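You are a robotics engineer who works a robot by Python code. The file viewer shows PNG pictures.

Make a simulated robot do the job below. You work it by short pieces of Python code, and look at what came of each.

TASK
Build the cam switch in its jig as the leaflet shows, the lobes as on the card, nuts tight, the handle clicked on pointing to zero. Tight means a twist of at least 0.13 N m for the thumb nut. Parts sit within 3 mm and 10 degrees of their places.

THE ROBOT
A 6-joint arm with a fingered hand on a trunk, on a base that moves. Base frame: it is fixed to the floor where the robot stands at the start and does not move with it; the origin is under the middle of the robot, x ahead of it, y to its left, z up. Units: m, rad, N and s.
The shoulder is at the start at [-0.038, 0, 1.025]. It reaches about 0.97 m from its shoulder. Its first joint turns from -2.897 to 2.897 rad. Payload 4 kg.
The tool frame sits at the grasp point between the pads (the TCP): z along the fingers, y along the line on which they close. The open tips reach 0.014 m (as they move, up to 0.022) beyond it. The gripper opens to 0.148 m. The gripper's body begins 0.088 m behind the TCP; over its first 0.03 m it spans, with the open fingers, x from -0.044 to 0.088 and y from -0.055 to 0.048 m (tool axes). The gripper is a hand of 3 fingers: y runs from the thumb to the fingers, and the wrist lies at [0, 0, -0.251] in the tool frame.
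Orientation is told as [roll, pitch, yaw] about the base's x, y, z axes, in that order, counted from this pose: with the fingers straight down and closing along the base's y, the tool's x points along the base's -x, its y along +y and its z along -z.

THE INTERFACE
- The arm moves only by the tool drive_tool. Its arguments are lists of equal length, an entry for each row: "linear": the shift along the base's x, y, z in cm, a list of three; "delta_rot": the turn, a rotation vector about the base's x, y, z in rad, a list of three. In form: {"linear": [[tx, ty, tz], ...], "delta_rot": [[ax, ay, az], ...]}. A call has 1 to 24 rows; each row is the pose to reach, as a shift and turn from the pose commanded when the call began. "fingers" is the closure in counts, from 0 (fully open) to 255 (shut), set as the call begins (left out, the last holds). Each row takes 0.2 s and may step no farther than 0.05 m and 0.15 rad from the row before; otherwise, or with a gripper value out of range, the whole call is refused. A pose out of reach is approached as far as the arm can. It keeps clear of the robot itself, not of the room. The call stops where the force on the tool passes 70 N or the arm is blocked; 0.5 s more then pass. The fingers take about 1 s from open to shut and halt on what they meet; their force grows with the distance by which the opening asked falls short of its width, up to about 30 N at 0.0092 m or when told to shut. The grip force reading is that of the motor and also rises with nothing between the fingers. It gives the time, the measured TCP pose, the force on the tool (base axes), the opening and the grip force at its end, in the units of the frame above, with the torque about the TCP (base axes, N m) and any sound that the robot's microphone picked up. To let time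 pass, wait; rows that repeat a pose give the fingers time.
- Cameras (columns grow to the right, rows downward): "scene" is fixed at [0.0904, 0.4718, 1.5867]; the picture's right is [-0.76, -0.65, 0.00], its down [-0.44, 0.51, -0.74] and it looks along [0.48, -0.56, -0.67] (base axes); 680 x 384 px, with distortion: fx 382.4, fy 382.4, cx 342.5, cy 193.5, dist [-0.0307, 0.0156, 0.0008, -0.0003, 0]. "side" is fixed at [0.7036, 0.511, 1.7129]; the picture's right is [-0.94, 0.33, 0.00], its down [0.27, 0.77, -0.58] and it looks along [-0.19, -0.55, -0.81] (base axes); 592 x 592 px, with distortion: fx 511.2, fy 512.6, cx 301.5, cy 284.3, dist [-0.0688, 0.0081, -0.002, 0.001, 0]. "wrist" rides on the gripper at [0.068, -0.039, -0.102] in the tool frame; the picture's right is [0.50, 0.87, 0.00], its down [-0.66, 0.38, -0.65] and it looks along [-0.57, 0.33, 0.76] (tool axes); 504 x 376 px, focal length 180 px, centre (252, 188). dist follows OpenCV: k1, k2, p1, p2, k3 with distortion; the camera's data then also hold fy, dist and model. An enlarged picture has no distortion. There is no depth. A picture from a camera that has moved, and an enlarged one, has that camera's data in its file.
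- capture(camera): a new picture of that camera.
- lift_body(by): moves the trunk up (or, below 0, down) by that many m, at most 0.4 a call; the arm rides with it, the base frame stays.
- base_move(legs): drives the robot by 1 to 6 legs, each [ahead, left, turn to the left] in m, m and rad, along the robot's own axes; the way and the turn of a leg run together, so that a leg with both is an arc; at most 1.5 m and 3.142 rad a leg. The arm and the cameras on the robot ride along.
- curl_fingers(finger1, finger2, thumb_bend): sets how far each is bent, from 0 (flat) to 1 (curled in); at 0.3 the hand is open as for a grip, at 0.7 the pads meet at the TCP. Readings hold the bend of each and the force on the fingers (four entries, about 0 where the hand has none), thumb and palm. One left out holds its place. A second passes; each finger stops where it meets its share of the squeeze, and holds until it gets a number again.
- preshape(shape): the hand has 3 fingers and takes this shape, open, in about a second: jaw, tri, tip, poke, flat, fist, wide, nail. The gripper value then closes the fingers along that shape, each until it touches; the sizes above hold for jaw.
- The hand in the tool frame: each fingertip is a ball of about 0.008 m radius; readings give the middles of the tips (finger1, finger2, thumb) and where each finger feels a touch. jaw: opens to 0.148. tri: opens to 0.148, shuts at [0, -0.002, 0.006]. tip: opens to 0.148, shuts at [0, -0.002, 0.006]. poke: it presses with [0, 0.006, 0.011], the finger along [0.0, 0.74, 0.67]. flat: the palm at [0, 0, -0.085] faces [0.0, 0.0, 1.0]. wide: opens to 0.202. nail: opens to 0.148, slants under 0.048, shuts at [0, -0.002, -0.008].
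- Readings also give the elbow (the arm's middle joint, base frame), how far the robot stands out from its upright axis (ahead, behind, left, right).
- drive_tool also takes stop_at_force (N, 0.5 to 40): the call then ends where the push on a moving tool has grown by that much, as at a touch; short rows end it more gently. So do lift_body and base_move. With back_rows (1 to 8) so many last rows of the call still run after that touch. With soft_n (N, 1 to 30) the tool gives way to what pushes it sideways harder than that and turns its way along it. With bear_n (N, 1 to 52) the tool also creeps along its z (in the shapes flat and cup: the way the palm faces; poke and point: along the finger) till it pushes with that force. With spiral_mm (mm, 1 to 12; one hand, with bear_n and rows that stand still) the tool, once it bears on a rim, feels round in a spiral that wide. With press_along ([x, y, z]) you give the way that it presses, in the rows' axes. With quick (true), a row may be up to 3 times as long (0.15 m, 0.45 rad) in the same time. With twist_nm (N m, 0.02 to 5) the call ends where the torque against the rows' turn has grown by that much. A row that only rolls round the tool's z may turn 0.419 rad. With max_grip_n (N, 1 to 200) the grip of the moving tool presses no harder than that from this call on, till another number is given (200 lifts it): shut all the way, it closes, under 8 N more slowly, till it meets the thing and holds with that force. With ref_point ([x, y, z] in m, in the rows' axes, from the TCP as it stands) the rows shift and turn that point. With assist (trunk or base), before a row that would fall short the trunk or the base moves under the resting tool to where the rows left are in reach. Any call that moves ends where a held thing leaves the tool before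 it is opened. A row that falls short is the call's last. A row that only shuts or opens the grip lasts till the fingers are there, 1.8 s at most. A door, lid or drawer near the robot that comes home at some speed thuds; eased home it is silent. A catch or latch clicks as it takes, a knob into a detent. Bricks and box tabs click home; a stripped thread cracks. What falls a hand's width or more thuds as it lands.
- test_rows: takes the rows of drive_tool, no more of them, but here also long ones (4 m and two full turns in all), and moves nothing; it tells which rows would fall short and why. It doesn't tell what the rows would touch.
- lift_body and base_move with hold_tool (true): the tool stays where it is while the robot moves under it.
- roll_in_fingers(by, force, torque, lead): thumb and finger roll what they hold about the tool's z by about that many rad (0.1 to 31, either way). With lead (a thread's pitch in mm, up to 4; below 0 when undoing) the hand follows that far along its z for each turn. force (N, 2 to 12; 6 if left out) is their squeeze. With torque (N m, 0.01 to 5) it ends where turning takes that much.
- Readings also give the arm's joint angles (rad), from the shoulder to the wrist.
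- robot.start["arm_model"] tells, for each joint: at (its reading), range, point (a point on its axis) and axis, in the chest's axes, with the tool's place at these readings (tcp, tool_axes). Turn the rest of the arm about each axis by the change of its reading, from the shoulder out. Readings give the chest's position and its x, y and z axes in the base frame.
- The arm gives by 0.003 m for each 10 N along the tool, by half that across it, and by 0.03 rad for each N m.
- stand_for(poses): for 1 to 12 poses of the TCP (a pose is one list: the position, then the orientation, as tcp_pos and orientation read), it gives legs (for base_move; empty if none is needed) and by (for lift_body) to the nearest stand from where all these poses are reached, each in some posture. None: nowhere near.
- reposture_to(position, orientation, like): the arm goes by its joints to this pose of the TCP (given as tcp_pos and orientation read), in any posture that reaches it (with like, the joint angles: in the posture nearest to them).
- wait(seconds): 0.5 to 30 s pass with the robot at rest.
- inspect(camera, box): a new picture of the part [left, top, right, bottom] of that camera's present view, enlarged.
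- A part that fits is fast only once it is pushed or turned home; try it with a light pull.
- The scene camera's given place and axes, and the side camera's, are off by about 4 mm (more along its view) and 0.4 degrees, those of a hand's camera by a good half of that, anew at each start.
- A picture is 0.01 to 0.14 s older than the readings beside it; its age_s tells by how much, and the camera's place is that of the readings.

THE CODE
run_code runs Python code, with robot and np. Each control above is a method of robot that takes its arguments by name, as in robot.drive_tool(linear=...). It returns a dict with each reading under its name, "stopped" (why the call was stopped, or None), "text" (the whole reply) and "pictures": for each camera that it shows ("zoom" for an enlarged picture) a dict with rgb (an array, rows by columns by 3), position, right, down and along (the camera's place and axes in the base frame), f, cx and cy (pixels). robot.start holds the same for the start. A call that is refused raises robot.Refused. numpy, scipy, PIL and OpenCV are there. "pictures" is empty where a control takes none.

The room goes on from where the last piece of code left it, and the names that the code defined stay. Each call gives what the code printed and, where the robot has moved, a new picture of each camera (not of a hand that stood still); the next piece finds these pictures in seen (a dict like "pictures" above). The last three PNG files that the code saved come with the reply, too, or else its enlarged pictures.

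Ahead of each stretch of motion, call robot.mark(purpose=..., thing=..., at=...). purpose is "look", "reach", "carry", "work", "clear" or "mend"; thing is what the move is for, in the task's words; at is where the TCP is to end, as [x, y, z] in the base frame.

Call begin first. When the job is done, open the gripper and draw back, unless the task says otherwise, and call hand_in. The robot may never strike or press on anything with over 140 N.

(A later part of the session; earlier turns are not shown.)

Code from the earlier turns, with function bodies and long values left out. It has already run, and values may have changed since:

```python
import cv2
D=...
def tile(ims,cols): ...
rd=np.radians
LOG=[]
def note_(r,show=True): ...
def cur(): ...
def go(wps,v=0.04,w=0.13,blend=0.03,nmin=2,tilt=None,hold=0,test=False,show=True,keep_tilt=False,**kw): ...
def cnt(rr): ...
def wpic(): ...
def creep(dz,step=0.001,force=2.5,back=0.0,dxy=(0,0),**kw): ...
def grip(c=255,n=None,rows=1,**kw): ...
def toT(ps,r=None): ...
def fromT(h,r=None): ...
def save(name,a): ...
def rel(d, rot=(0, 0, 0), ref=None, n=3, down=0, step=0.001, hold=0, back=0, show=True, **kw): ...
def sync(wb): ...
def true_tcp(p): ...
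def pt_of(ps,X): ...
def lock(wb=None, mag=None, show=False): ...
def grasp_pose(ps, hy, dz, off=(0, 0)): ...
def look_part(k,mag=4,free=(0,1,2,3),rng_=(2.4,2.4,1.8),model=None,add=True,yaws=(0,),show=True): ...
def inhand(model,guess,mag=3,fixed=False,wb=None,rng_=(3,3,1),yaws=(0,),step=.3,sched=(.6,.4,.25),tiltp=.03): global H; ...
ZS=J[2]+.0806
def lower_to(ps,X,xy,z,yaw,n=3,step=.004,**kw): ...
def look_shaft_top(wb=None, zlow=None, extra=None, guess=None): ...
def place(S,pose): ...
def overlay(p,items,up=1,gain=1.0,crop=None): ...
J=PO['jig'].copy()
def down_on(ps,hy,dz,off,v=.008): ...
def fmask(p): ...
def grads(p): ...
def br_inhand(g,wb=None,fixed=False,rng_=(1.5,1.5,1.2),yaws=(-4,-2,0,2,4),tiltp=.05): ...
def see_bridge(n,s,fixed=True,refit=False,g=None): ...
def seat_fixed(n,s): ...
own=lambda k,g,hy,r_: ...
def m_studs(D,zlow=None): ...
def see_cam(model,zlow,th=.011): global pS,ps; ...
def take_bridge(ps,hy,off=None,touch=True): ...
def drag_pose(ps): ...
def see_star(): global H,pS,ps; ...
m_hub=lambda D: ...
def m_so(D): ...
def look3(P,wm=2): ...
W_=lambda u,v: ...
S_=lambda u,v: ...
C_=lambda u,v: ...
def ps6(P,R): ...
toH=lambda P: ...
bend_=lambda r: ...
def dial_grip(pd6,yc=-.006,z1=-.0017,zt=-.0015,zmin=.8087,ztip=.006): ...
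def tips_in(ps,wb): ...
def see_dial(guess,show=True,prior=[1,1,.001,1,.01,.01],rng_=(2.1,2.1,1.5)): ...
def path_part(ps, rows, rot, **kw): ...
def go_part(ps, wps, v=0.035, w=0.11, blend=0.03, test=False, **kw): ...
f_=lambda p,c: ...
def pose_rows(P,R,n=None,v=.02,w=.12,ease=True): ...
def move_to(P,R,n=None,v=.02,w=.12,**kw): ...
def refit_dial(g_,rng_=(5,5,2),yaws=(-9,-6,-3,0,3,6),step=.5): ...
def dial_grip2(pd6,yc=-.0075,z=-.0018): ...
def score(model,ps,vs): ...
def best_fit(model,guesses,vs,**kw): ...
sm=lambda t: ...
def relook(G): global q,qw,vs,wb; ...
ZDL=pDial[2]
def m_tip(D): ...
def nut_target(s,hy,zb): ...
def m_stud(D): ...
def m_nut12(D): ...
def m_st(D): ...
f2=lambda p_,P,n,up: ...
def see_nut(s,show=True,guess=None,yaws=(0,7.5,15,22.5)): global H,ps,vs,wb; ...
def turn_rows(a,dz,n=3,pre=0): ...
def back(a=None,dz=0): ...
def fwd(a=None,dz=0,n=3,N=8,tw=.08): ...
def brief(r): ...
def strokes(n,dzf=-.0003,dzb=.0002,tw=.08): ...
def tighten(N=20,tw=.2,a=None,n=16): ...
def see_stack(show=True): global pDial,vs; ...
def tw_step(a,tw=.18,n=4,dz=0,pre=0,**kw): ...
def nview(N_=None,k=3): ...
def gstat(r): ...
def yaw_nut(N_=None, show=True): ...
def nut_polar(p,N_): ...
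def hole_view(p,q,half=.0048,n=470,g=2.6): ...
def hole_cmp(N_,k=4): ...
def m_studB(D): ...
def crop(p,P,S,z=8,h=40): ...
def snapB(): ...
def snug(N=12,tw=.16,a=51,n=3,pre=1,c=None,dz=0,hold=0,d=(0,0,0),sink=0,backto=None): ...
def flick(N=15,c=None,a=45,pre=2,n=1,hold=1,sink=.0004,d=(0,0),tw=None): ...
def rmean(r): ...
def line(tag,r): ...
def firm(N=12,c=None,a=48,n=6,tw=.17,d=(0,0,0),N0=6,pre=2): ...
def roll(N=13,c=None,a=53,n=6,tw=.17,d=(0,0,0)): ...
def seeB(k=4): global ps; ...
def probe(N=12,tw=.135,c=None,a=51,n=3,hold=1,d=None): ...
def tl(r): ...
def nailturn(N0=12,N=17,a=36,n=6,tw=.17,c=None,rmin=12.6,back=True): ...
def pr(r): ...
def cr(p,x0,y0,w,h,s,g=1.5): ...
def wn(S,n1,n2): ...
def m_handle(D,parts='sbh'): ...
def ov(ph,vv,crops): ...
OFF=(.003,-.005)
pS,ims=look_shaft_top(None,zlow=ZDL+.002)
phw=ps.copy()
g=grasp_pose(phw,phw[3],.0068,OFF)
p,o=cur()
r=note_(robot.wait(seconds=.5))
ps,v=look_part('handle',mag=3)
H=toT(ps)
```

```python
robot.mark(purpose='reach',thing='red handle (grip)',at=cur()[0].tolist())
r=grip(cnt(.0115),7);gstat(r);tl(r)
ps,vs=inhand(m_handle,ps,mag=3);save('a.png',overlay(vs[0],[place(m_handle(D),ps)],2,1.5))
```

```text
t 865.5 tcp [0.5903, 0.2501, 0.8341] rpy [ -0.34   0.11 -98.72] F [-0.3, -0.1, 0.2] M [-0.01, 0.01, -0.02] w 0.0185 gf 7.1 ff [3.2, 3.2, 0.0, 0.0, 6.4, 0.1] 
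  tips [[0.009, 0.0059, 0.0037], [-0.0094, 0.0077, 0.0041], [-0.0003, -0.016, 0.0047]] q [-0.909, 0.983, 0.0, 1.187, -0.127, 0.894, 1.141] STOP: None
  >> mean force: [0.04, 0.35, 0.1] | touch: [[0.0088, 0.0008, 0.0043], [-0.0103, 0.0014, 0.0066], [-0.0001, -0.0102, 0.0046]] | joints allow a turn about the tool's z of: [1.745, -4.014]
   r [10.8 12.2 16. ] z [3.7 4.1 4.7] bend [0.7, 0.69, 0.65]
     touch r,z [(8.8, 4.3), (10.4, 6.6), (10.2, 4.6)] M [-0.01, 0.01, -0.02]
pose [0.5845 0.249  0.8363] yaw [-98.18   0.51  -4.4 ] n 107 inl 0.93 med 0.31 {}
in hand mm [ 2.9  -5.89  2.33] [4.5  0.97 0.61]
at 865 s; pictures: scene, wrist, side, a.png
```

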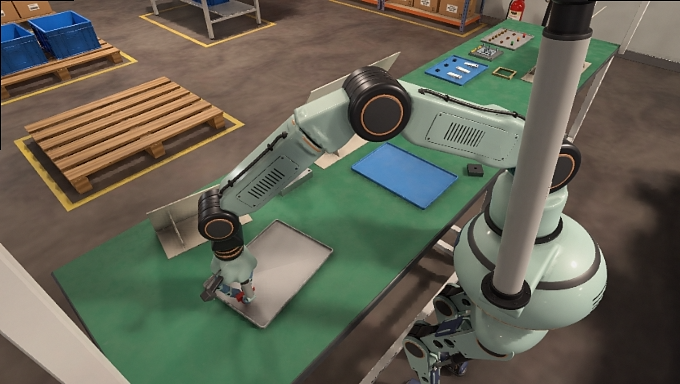

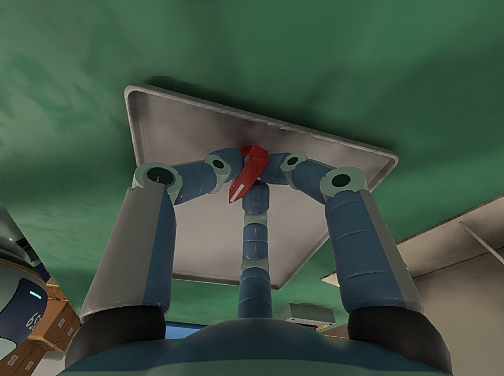

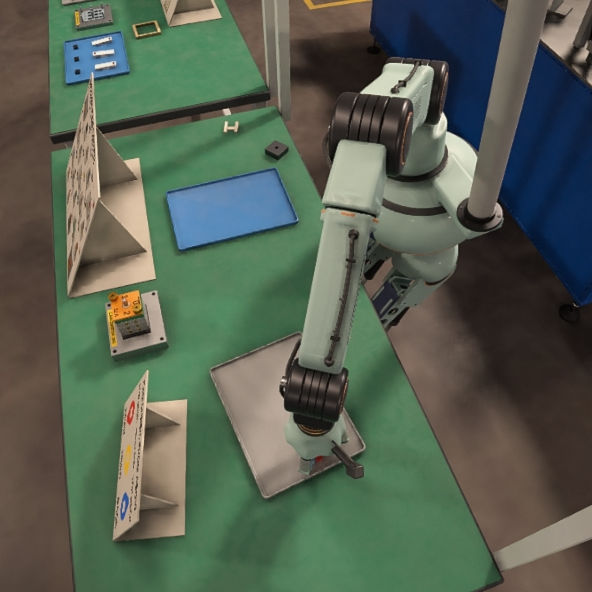

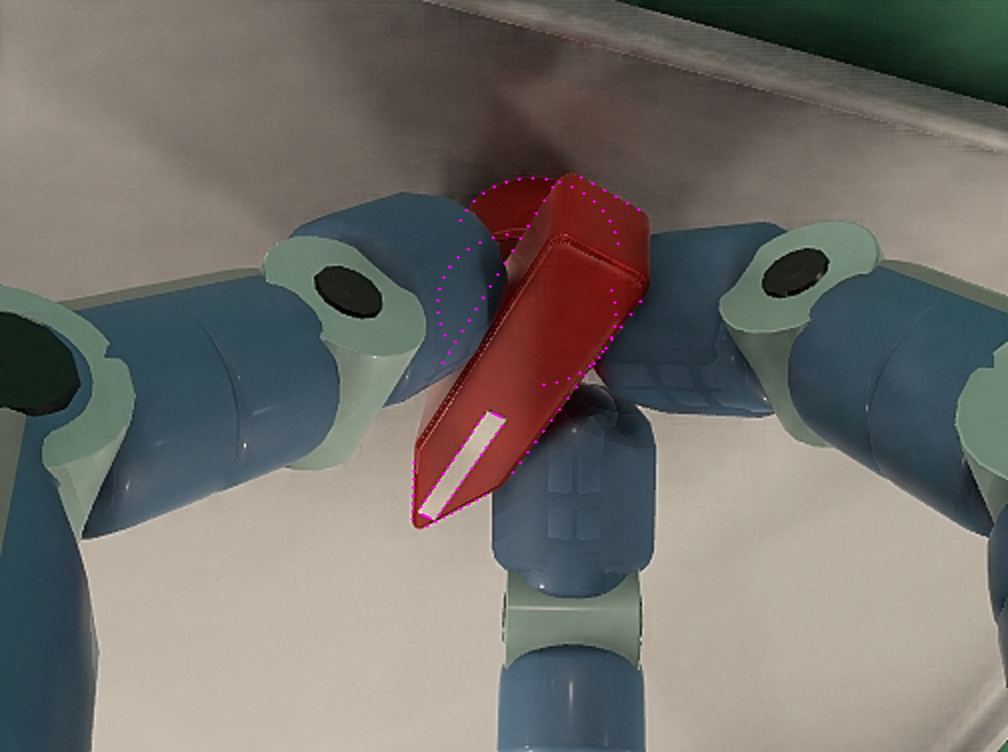

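```python
H0=H;r=note_(robot.wait(seconds=.5),False);line('hold',r)
ps,vs=inhand(m_handle,ps,mag=3,tiltp=.1)
dH=np.linalg.norm(H[0]-H0[0]);dA=np.degrees((H[1]*H0[1].inv()).magnitude());print('creep',dH*1e3,dA)
YH=pS[3]-np.pi;print(np.degrees(YH))
if dH<.0008 and dA<2:
    wb=wpic();sync(wb);ps=fromT(H)
    robot.mark(purpose='carry',thing='red handle onto the shaft, pointing to 0',at=[float(J[0]),float(J[1]),0.92])
    r=go_part(ps,[[ps[0],ps[1],0.90,ps[3]],[0.72,-0.02,0.968,rd(-150)],[pS[0],pS[1],0.968,YH],[pS[0],pS[1],0.960,YH]],v=.03,w=.1,blend=.02)
```

```text
hold t 866.0 F [0.5, 0.7, 0.6] Mz -0.01 w 0.0174 gf 7.2 ff [3.2, 3.5, 6.3] r 12.9 z 4.6 yaw -98.7 
pose [0.5845 0.249  0.836 ] yaw [-98.3    0.98  -4.85] n 108 inl 0.94 med 0.27 {}
in hand mm [ 2.95 -5.86  1.96] [4.88 1.51 0.52]
creep 0.377675413154784 0.6715826173643532
-181.37294887089482
t 870.6 tcp [0.8488, -0.1256, 0.9575] rpy [ -4.41  -1.72 178.25] F [-0.3, 0.0, -0.2] M [0.03, 0.01, -0.03] w 0.0168 gf 7.0 ff [3.3, 4.5, 0.1, 0.0, 7.5, 0.1] 
  tips [[0.0089, 0.0068, 0.0038], [-0.0101, 0.0075, 0.004], [0.0002, -0.017, 0.0068]] q [-0.169, 0.834, 0.0, 1.005, 0.065, 1.185, 1.752] STOP: None
  >> touch: [[0.0093, 0.0011, 0.0045], [-0.0104, 0.001, 0.0047], [0.0, -0.0103, 0.0051]] | joints allow a turn about the tool's z of: [1.222, -4.712]
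at 871 s; pictures: scene, wrist, side, 1931_zoom.png
```

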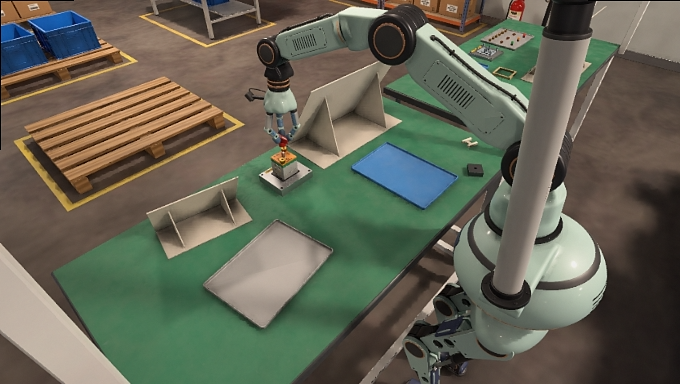

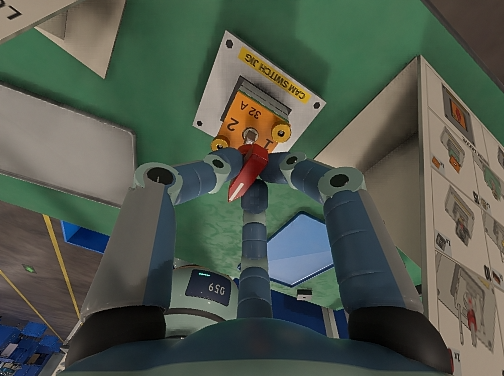

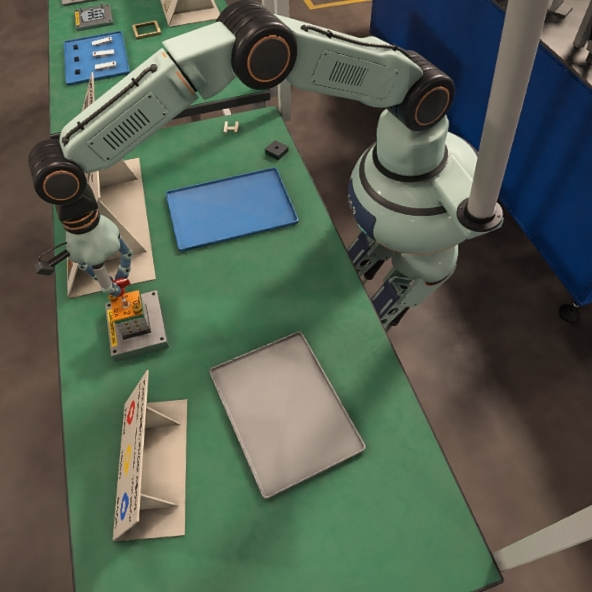

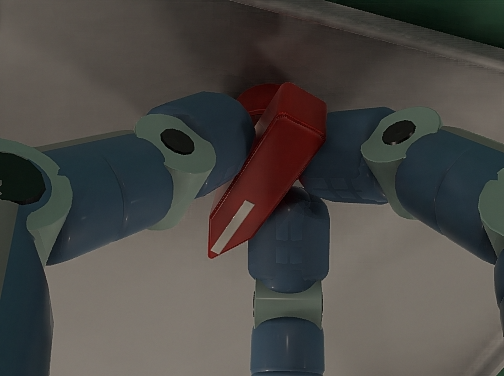

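```python
wb,pj=lock();g_=fromT(H,true_tcp(wb))
ps,vs=inhand(m_handle,g_,mag=3,fixed=True,wb=wb,tiltp=.1)
pS2,ims=look_shaft_top(wb,zlow=ZDL+.002)
print('hub bottom - shaft top mm',((pt_of(ps,[0,0,-D['h_H']])-pS2[:3])*1e3).round(2),'yaw diff',np.degrees((ps[3]-pS2[3])%(2*np.pi)-np.pi).round(2))
S=[place(m_handle(D),ps)]
save('a.png',tile([overlay(vs[0],S,2,1.5)[60:700,200:840]]+[overlay(p_,S,2.6,1.4,640) for p_ in vs[1:]],3))
save('b.png',tile(ims,3))
z=robot.inspect(camera='wrist',box=[400,220,504,376])['pictures']['zoom'];save('c.png',np.clip(cv2.resize(z['rgb'],None,fx=2,fy=2)*1.5,0,255))
```

```text
lock [ 0.58 -1.85  1.46 -0.    0.02 -0.23] n 111 / 144
pose [ 0.8482 -0.1212  0.9605] yaw [177.42   0.63   0.96] n 319 inl 0.86 med 0.71 {}
in hand mm [ 2.55 -6.42  1.7 ] [ 3.79  0.7  -0.56]
shaft top - jig mm [0.25 0.15] yaw 0.05
hub bottom - shaft top mm [ 1.18 -1.84 23.56] yaw diff -1.07
at 871 s; pictures: a.png, b.png, c.png
```

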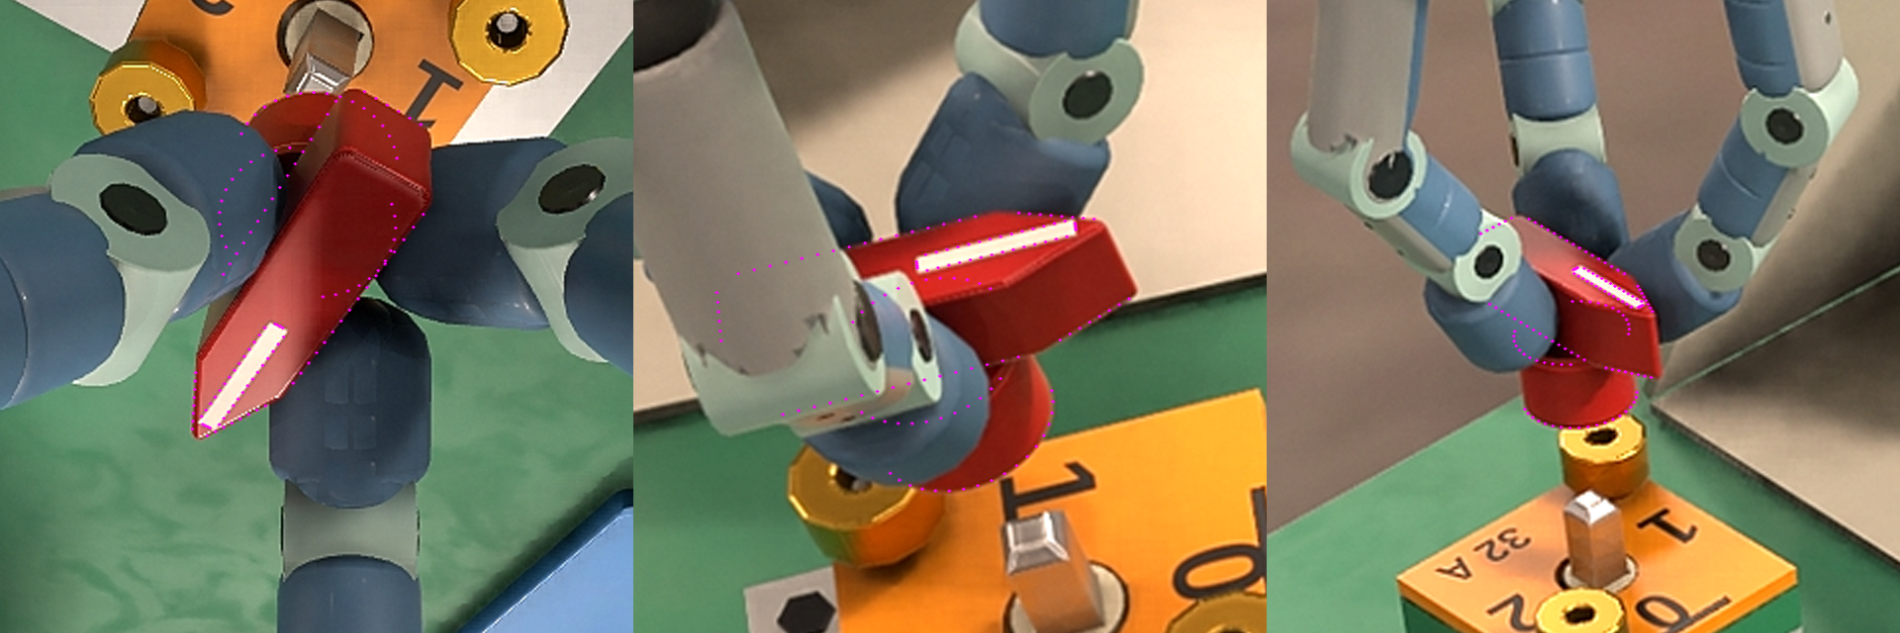

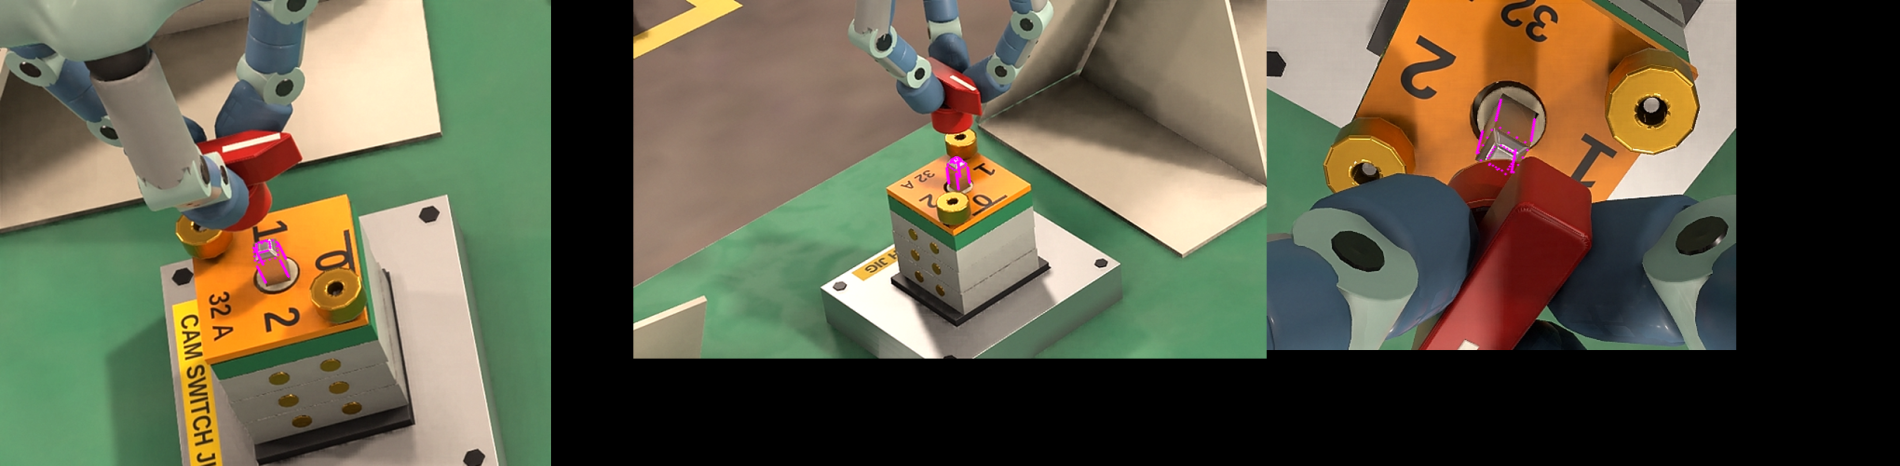

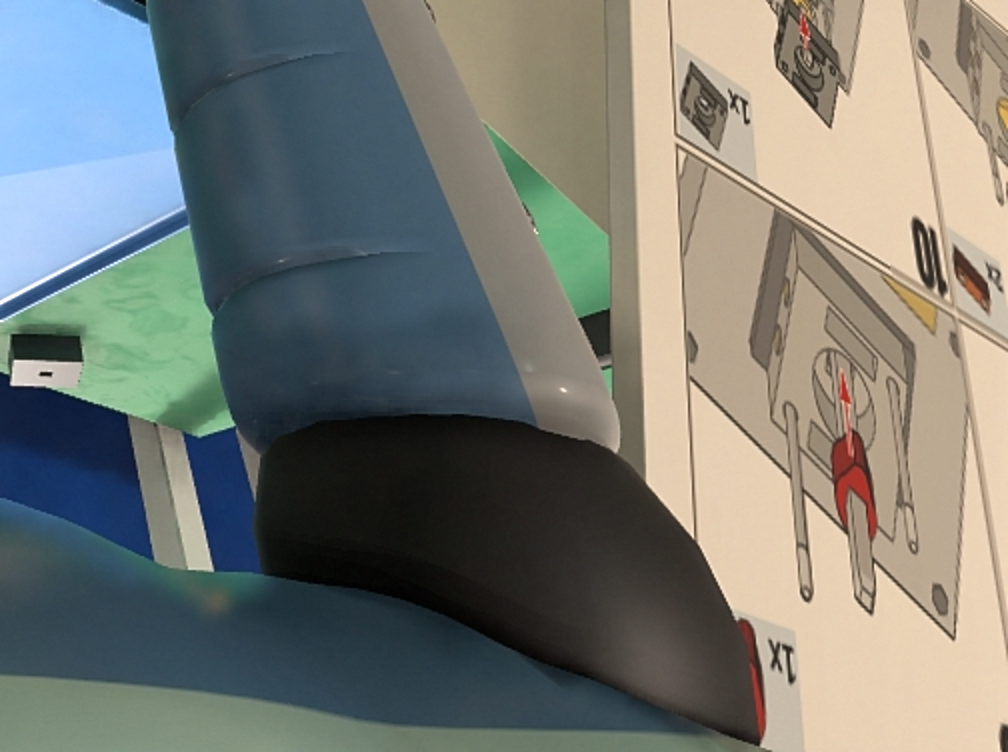

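```python
XB=[0,0,-D['h_H']];SH=(pS2[:2]+J[:2])/2+ (pS2[:2]-J[:2])/2;YH=pS2[3]-np.pi
def see_handle(show=True,guess=None):
    global ps,vs,wb
    wb,pj=lock();g_=fromT(H,true_tcp(wb)) if guess is None else guess
    ps,vs=inhand(m_handle,g_,mag=3,fixed=True,wb=wb,tiltp=.1,rng_=(2.4,2.4,2.4))
    b=pt_of(ps,XB);print('hub bottom - shaft top mm',((b-np.r_[SH,ZS])*1e3).round(2),'over dial',((b[2]-ZDL)*1e3).round(2),'yaw diff',np.degrees((ps[3]-YH+np.pi)%(2*np.pi)-np.pi).round(2))
    S=[place(m_handle(D),ps)]
    if show: save('a.png',tile([overlay(vs[0],S,2,1.5)[60:700,200:840]]+[overlay(p_,S,2.6,1.4,640) for p_ in vs[1:]],3))
r=lower_to(ps,XB,SH,ZS+.002,YH,n=3,step=.005,hold=1)
see_handle()
```

```text
shift mm [-1.18  1.84 -0.5 ] turn deg [-0.62 -0.97  1.07]
t 872.7 tcp [0.8473, -0.1215, 0.9353] rpy [ -3.95  -0.69 179.11] F [-0.6, -0.5, 0.5] M [0.0, -0.04, 0.0] w 0.017 gf 6.6 ff [3.9, 4.3, 0.1, 0.0, 8.1, 0.1] 
  tips [[0.0098, 0.0056, 0.0034], [-0.0101, 0.0075, 0.004], [0.0002, -0.017, 0.0068]] q [-0.178, 0.845, 0.0, 1.049, 0.052, 1.115, 1.744] STOP: None
  >> touch: [[0.0087, -0.0002, 0.0039], [-0.0102, 0.0007, 0.0058], [0.0001, -0.0113, 0.005]] | joints allow a turn about the tool's z of: [1.222, -4.712]
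lock [ 2.19 -0.89  0.6  -0.04 -0.08  0.  ] n 109 / 144
pose [ 0.8475 -0.1179  0.9385] yaw [ 1.8008e+02 -4.3000e-01 -2.0000e-02] n 309 inl 0.86 med 0.53 {}
in hand mm [ 2.42 -6.82  1.78] [4.41 0.71 1.11]
hub bottom - shaft top mm [1.   0.88 1.48] over dial 18.81 yaw diff 1.59
at 873 s; pictures: scene, wrist, side, a.png
```

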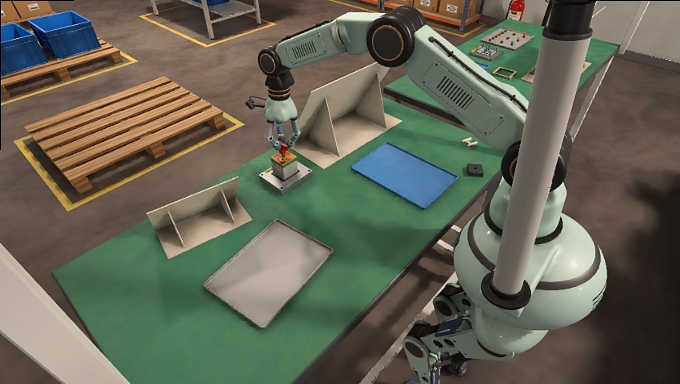

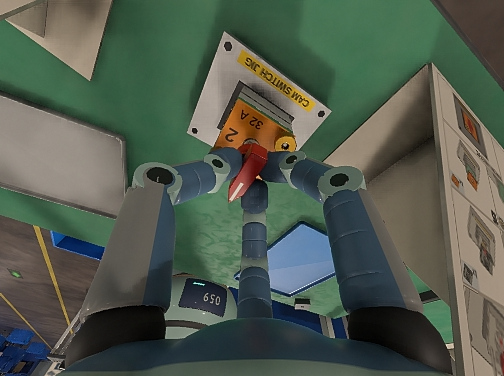

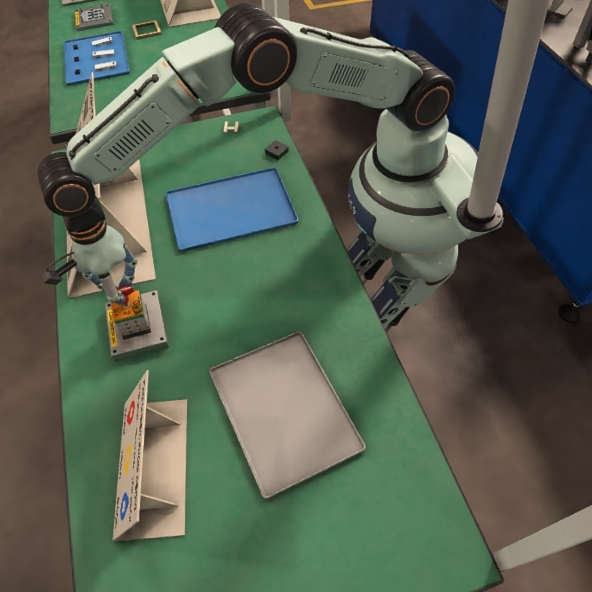

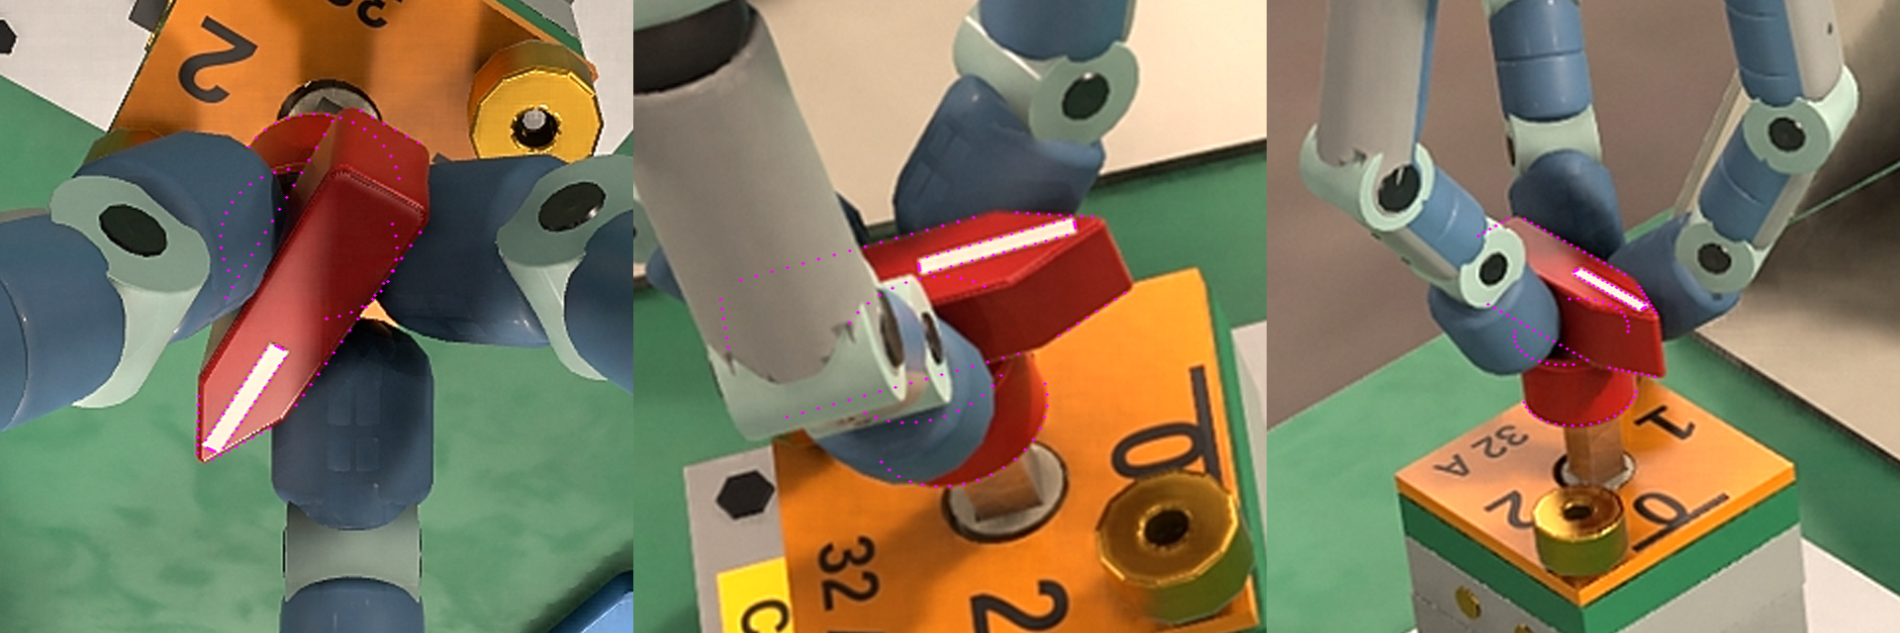

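```python
robot.mark(purpose='carry',thing='red handle down the shaft',at=[0.849,-0.1235,0.919])
r=lower_to(ps,XB,SH,ZDL+.0005,YH,n=2,step=.0012,stop_at_force=3)
see_handle()
```

```text
shift mm [-1.   -0.88 -0.5 ] turn deg [ 0.43  0.01 -1.59]
t 876.5 tcp [0.847, -0.1235, 0.9208] rpy [ -4.24  -0.46 177.73] F [0.1, -0.1, -1.2] M [-0.04, -0.02, -0.02] w 0.0179 gf 7.4 ff [3.9, 4.9, 0.0, 0.0, 8.5, 0.0] 
  tips [[0.009, 0.0068, 0.0039], [-0.0101, 0.0075, 0.004], [-0.0005, -0.0162, 0.0053]] q [-0.175, 0.85, 0.0, 1.082, 0.059, 1.068, 1.758] STOP: stopped in row 16: the force on the tool changed by as much as was asked; the commanded pose now lies on the row's line, as far along as the tool got
  >> touch: [[0.0095, 0.0012, 0.0045], [-0.0103, 0.0009, 0.0054], [0.0001, -0.01, 0.0052]] | joints allow a turn about the tool's z of: [1.222, -4.712] | heard: snap | stopped in row 16: the force on the tool changed by as much as was asked; the commanded pose now lies on the row's line, as far along as the tool got
lock [ 0.09 -0.39  0.08  0.04 -0.01 -0.1 ] n 109 / 144
pose [ 0.8459 -0.1196  0.924 ] yaw [177.86   0.21  -0.34] n 315 inl 0.86 med 0.7 {}
in hand mm [ 2.43 -6.48  1.91] [4.05 0.63 0.19]
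hub bottom - shaft top mm [ -0.49  -0.48 -13.02] over dial 4.31 yaw diff -0.63
at 876 s; pictures: scene, wrist, side, a.png
```

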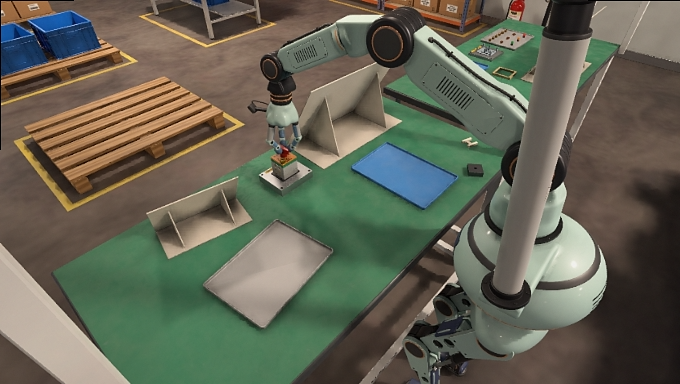

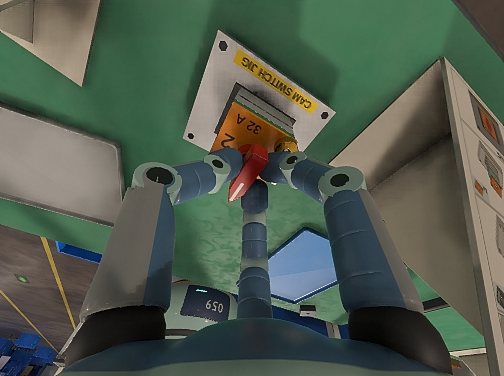

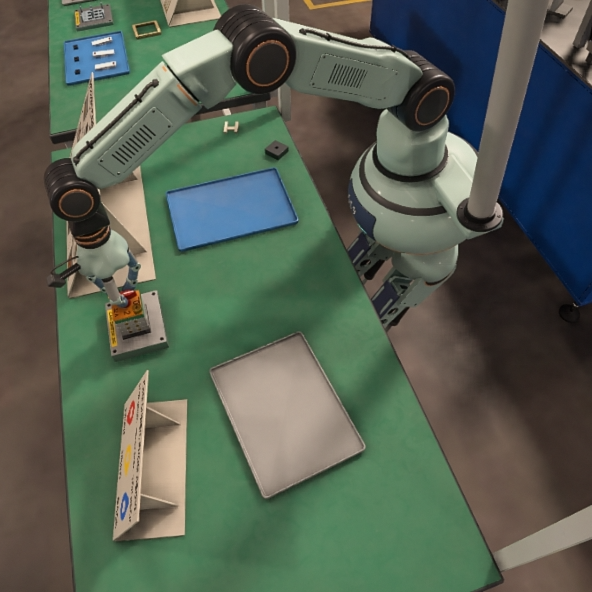

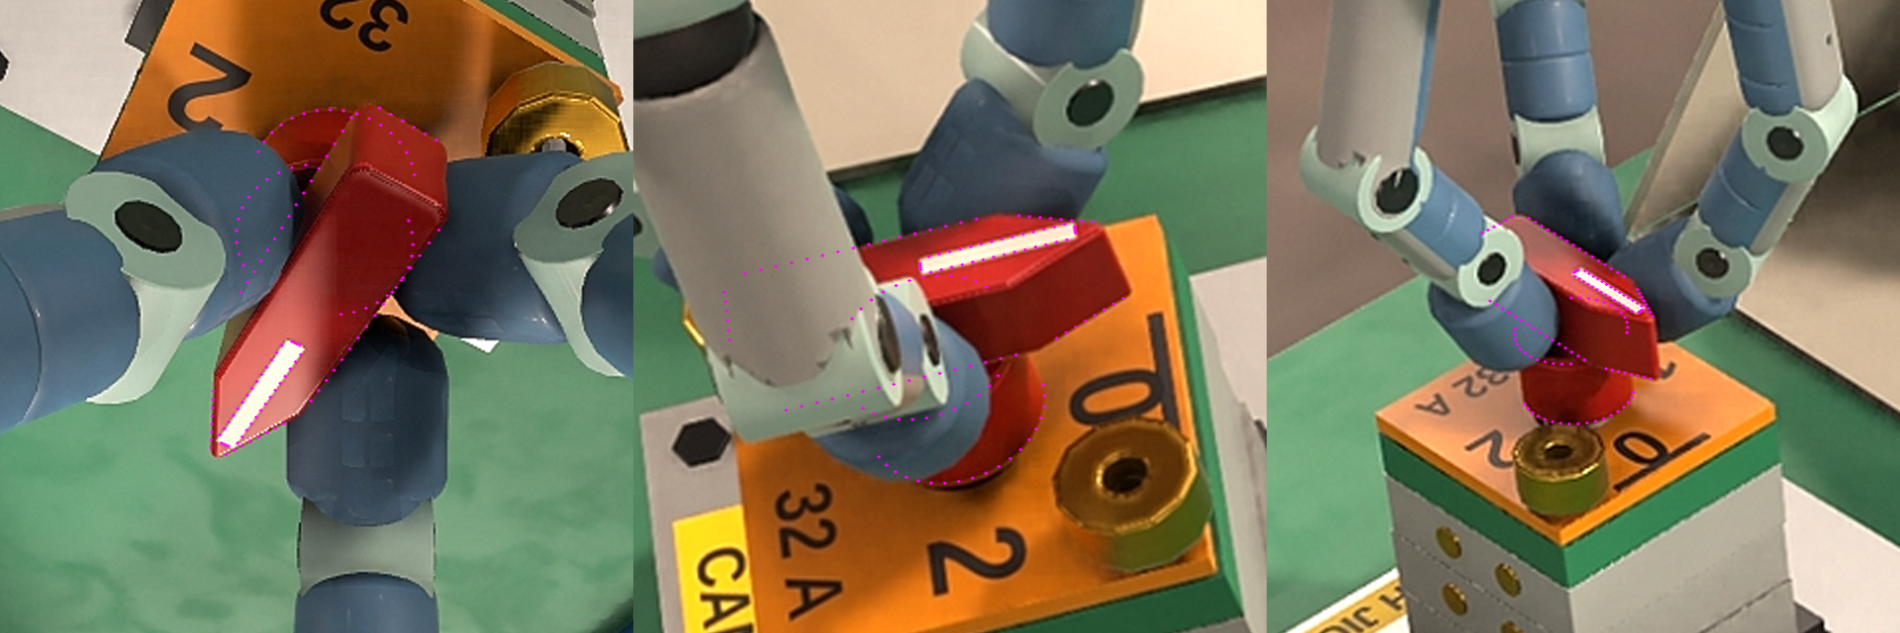

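```python
robot.mark(purpose='work',thing='red handle: press home',at=[0.847,-0.1235,0.919])
z0=ps[2]
r=creep(-.0036,step=.0006,force=5.5)
see_handle();print('sank mm',(z0-ps[2])*1e3)
```

```text
t 877.9 tcp [0.8462, -0.1243, 0.9198] rpy [ -4.3   -0.23 177.79] F [0.3, -0.1, 4.5] M [0.02, 0.04, 0.02] w 0.0182 gf 6.9 ff [4.1, 5.7, 0.1, 0.1, 9.3, 0.2] 
  tips [[0.009, 0.0068, 0.0039], [-0.0101, 0.0075, 0.004], [0.0008, -0.0161, 0.005]] q [-0.175, 0.852, 0.0, 1.082, 0.061, 1.066, 1.756] STOP: None
  >> touch: [[0.0092, 0.0008, 0.0038], [-0.0098, 0.0008, 0.0059], [-0.0004, -0.0107, 0.0052]] | joints allow a turn about the tool's z of: [1.222, -4.712]
lock [ 0.06 -0.41  0.11  0.05 -0.   -0.03] n 111 / 144
pose [ 0.846  -0.1196  0.9239] yaw [ 1.7788e+02  1.2000e-01 -3.7000e-01] n 322 inl 0.85 med 0.69 {}
in hand mm [ 2.37 -6.52  2.43] [4.19 0.59 0.2 ]
hub bottom - shaft top mm [ -0.3   -0.56 -13.09] over dial 4.24 yaw diff -0.62
sank mm 0.0681888158319266
at 878 s; pictures: scene, wrist, side, a.png
```

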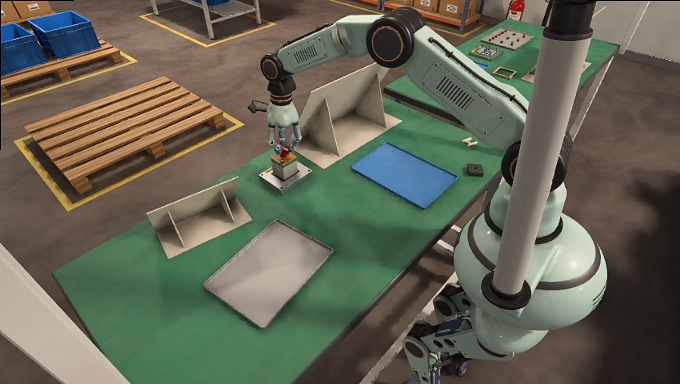

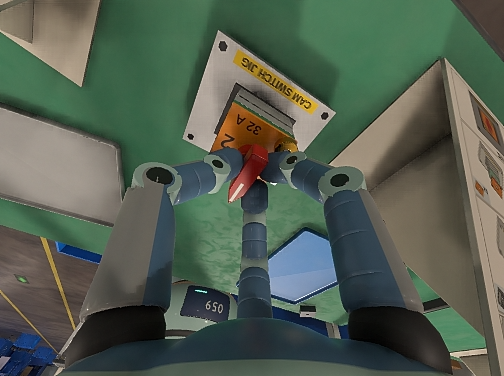

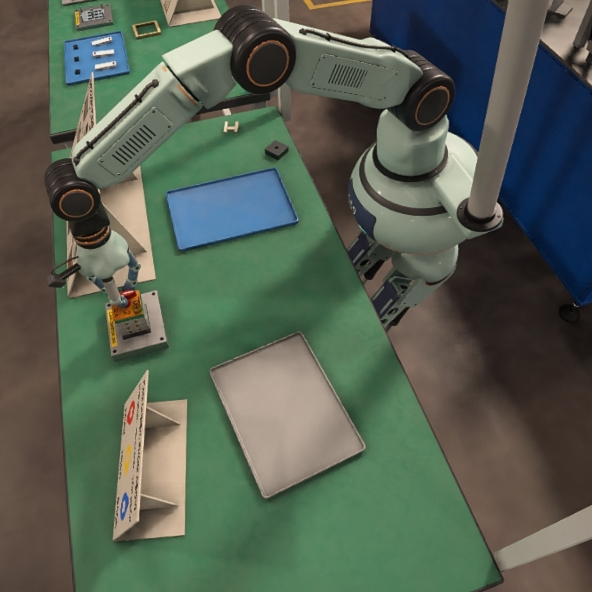

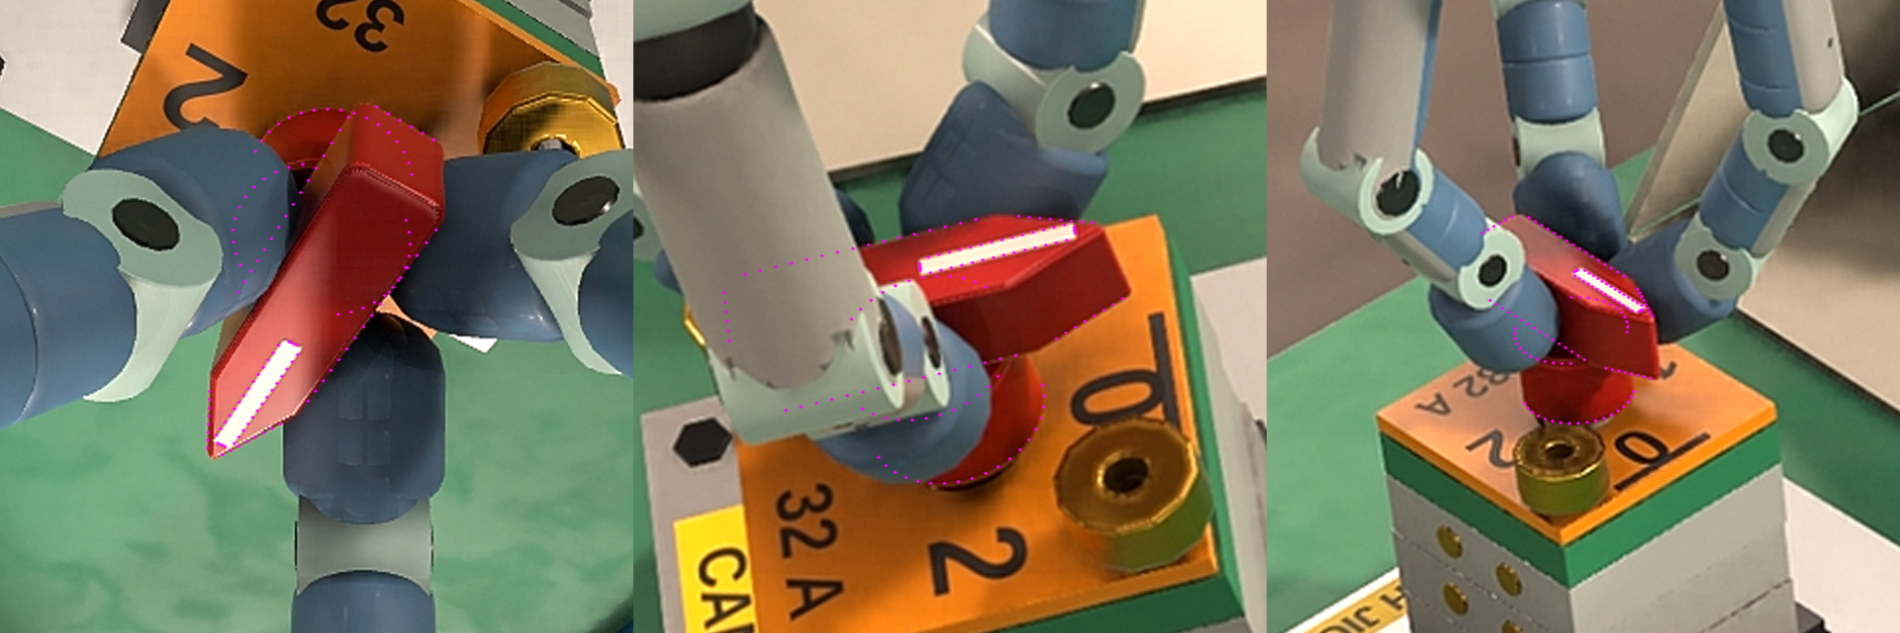

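```python
robot.mark(purpose='work',thing='red handle: light pull to check the click',at=[0.847,-0.1238,0.922])
r=rel([0,0,.0052],n=4,hold=3)
see_handle();print('rose mm',(ps[2]-z0)*1e3)
```

```text
t 879.4 tcp [0.8463, -0.1238, 0.9211] rpy [ -4.35  -0.46 177.9 ] F [-0.8, 0.7, -1.9] M [-0.01, -0.01, 0.01] w 0.0166 gf 6.8 ff [3.0, 2.9, 0.0, 0.0, 6.1, 0.1] 
  tips [[0.0081, 0.0074, 0.0038], [-0.0091, 0.0066, 0.0032], [0.0003, -0.0162, 0.0061]] q [-0.175, 0.848, 0.0, 1.084, 0.059, 1.07, 1.758] STOP: None
  >> mean force: [0.49, 0.06, -2.18] | touch: [[0.0081, 0.001, 0.0036], [-0.0094, 0.0008, 0.0041], [-0.0007, -0.0111, 0.0044]] | joints allow a turn about the tool's z of: [1.222, -4.712]
lock [ 0.63 -0.    0.45 -0.04 -0.03 -2.2 ] n 108 / 144
pose [ 0.8457 -0.1202  0.9245] yaw [177.69   0.48  -0.72] n 321 inl 0.82 med 0.58 {}
in hand mm [ 2.5  -6.02  1.42] [3.89 0.98 0.06]
hub bottom - shaft top mm [ -0.45  -0.93 -12.48] over dial 4.85 yaw diff -0.8
rose mm 0.5365086101827288
at 879 s; pictures: scene, wrist, side, a.png
```

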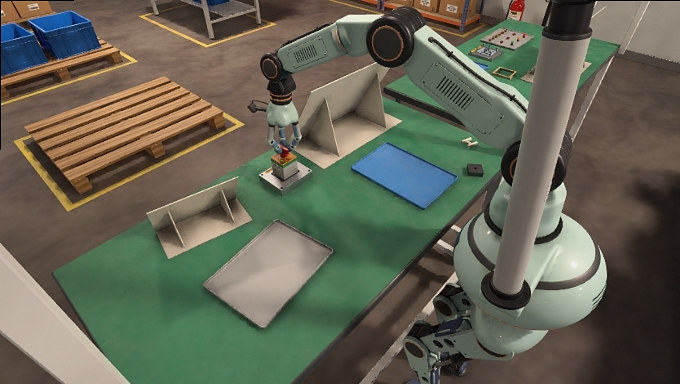

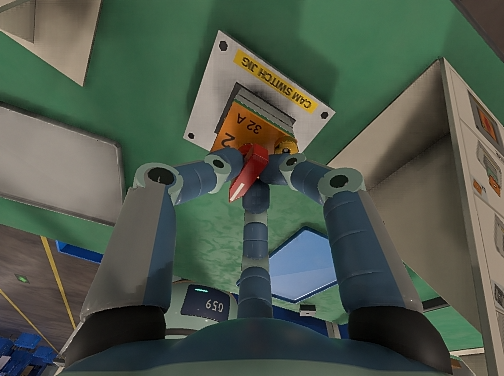

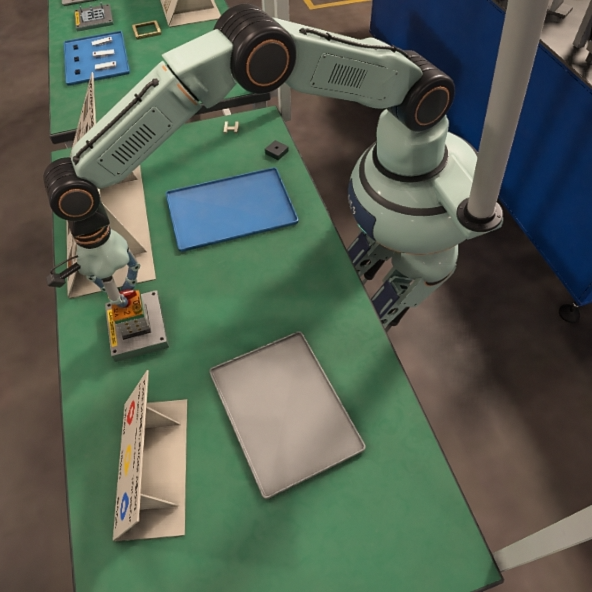

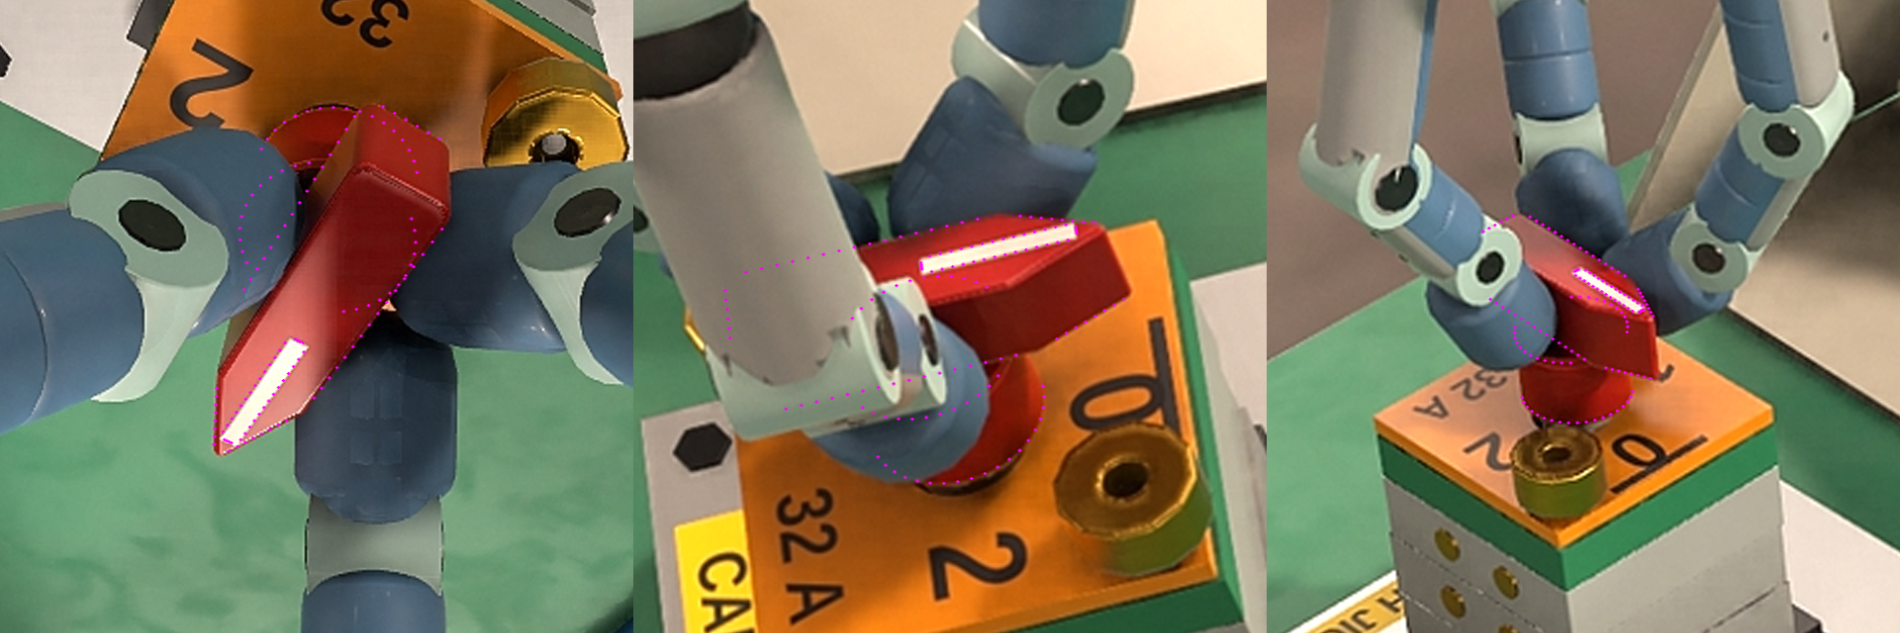

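```python
robot.mark(purpose='clear',thing='red handle',at=[0.70,-0.11,1.04])
r=rel([0,0,-.0028],n=2,hold=1,show=False);line('eased',r)
r=grip(cnt(.032),12);gstat(r)
if rmean(r)>24 and max(r['finger forces'])<1:
    p,o=cur()
    r=go([[p[0],p[1],0.975,o[2]],[0.78,-0.12,1.02,rd(-140)],[0.70,-0.14,1.05,rd(-100)]],v=.03,w=.11,blend=.02,hold=1)
```

```text
eased t 880.1 F [0.1, 0.7, 0.2] Mz 0.02 w 0.0167 gf 6.8 ff [3.0, 4.3, 6.5] r 12.7 z 4.1 yaw 177.7 
t 881.1 tcp [0.8456, -0.1232, 0.9217] rpy [ -4.41  -0.34 177.85] F [-0.2, 0.5, 1.1] M [-0.01, 0.0, 0.01] w 0.0478 gf 0.0 ff [0.0, 0.1, 0.0, 0.1, 0.0, 0.1] 
  tips [[0.0287, 0.0159, 0.0061], [-0.0273, 0.0162, 0.0063], [-0.0001, -0.0322, 0.0056]] q [-0.175, 0.852, 0.0, 1.082, 0.059, 1.068, 1.756] STOP: None
  >> mean force: [-0.24, 0.21, 0.36] | joints allow a turn about the tool's z of: [1.222, -4.712]
   r [32.8 31.7 32.2] z [6.1 6.3 5.6] bend [0.57, 0.57, 0.57]
t 884.8 tcp [0.7017, -0.1409, 1.0495] rpy [-6.0000e-02 -4.0000e-01 -1.0038e+02] F [0.8, 0.5, 0.0] M [0.0, 0.0, -0.01] w 0.0478 gf 0.1 ff [0.0, 0.1, 0.0, 0.1, 0.1, 0.0] 
  tips [[0.0287, 0.0159, 0.0061], [-0.0273, 0.0162, 0.0063], [-0.0001, -0.0322, 0.0056]] q [-0.239, 0.321, 0.0, 1.663, -0.045, 1.033, 0.445] STOP: None
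  >> joints allow a turn about the tool's z of: [2.443, -3.316]
at 885 s; pictures: scene, wrist, side
```

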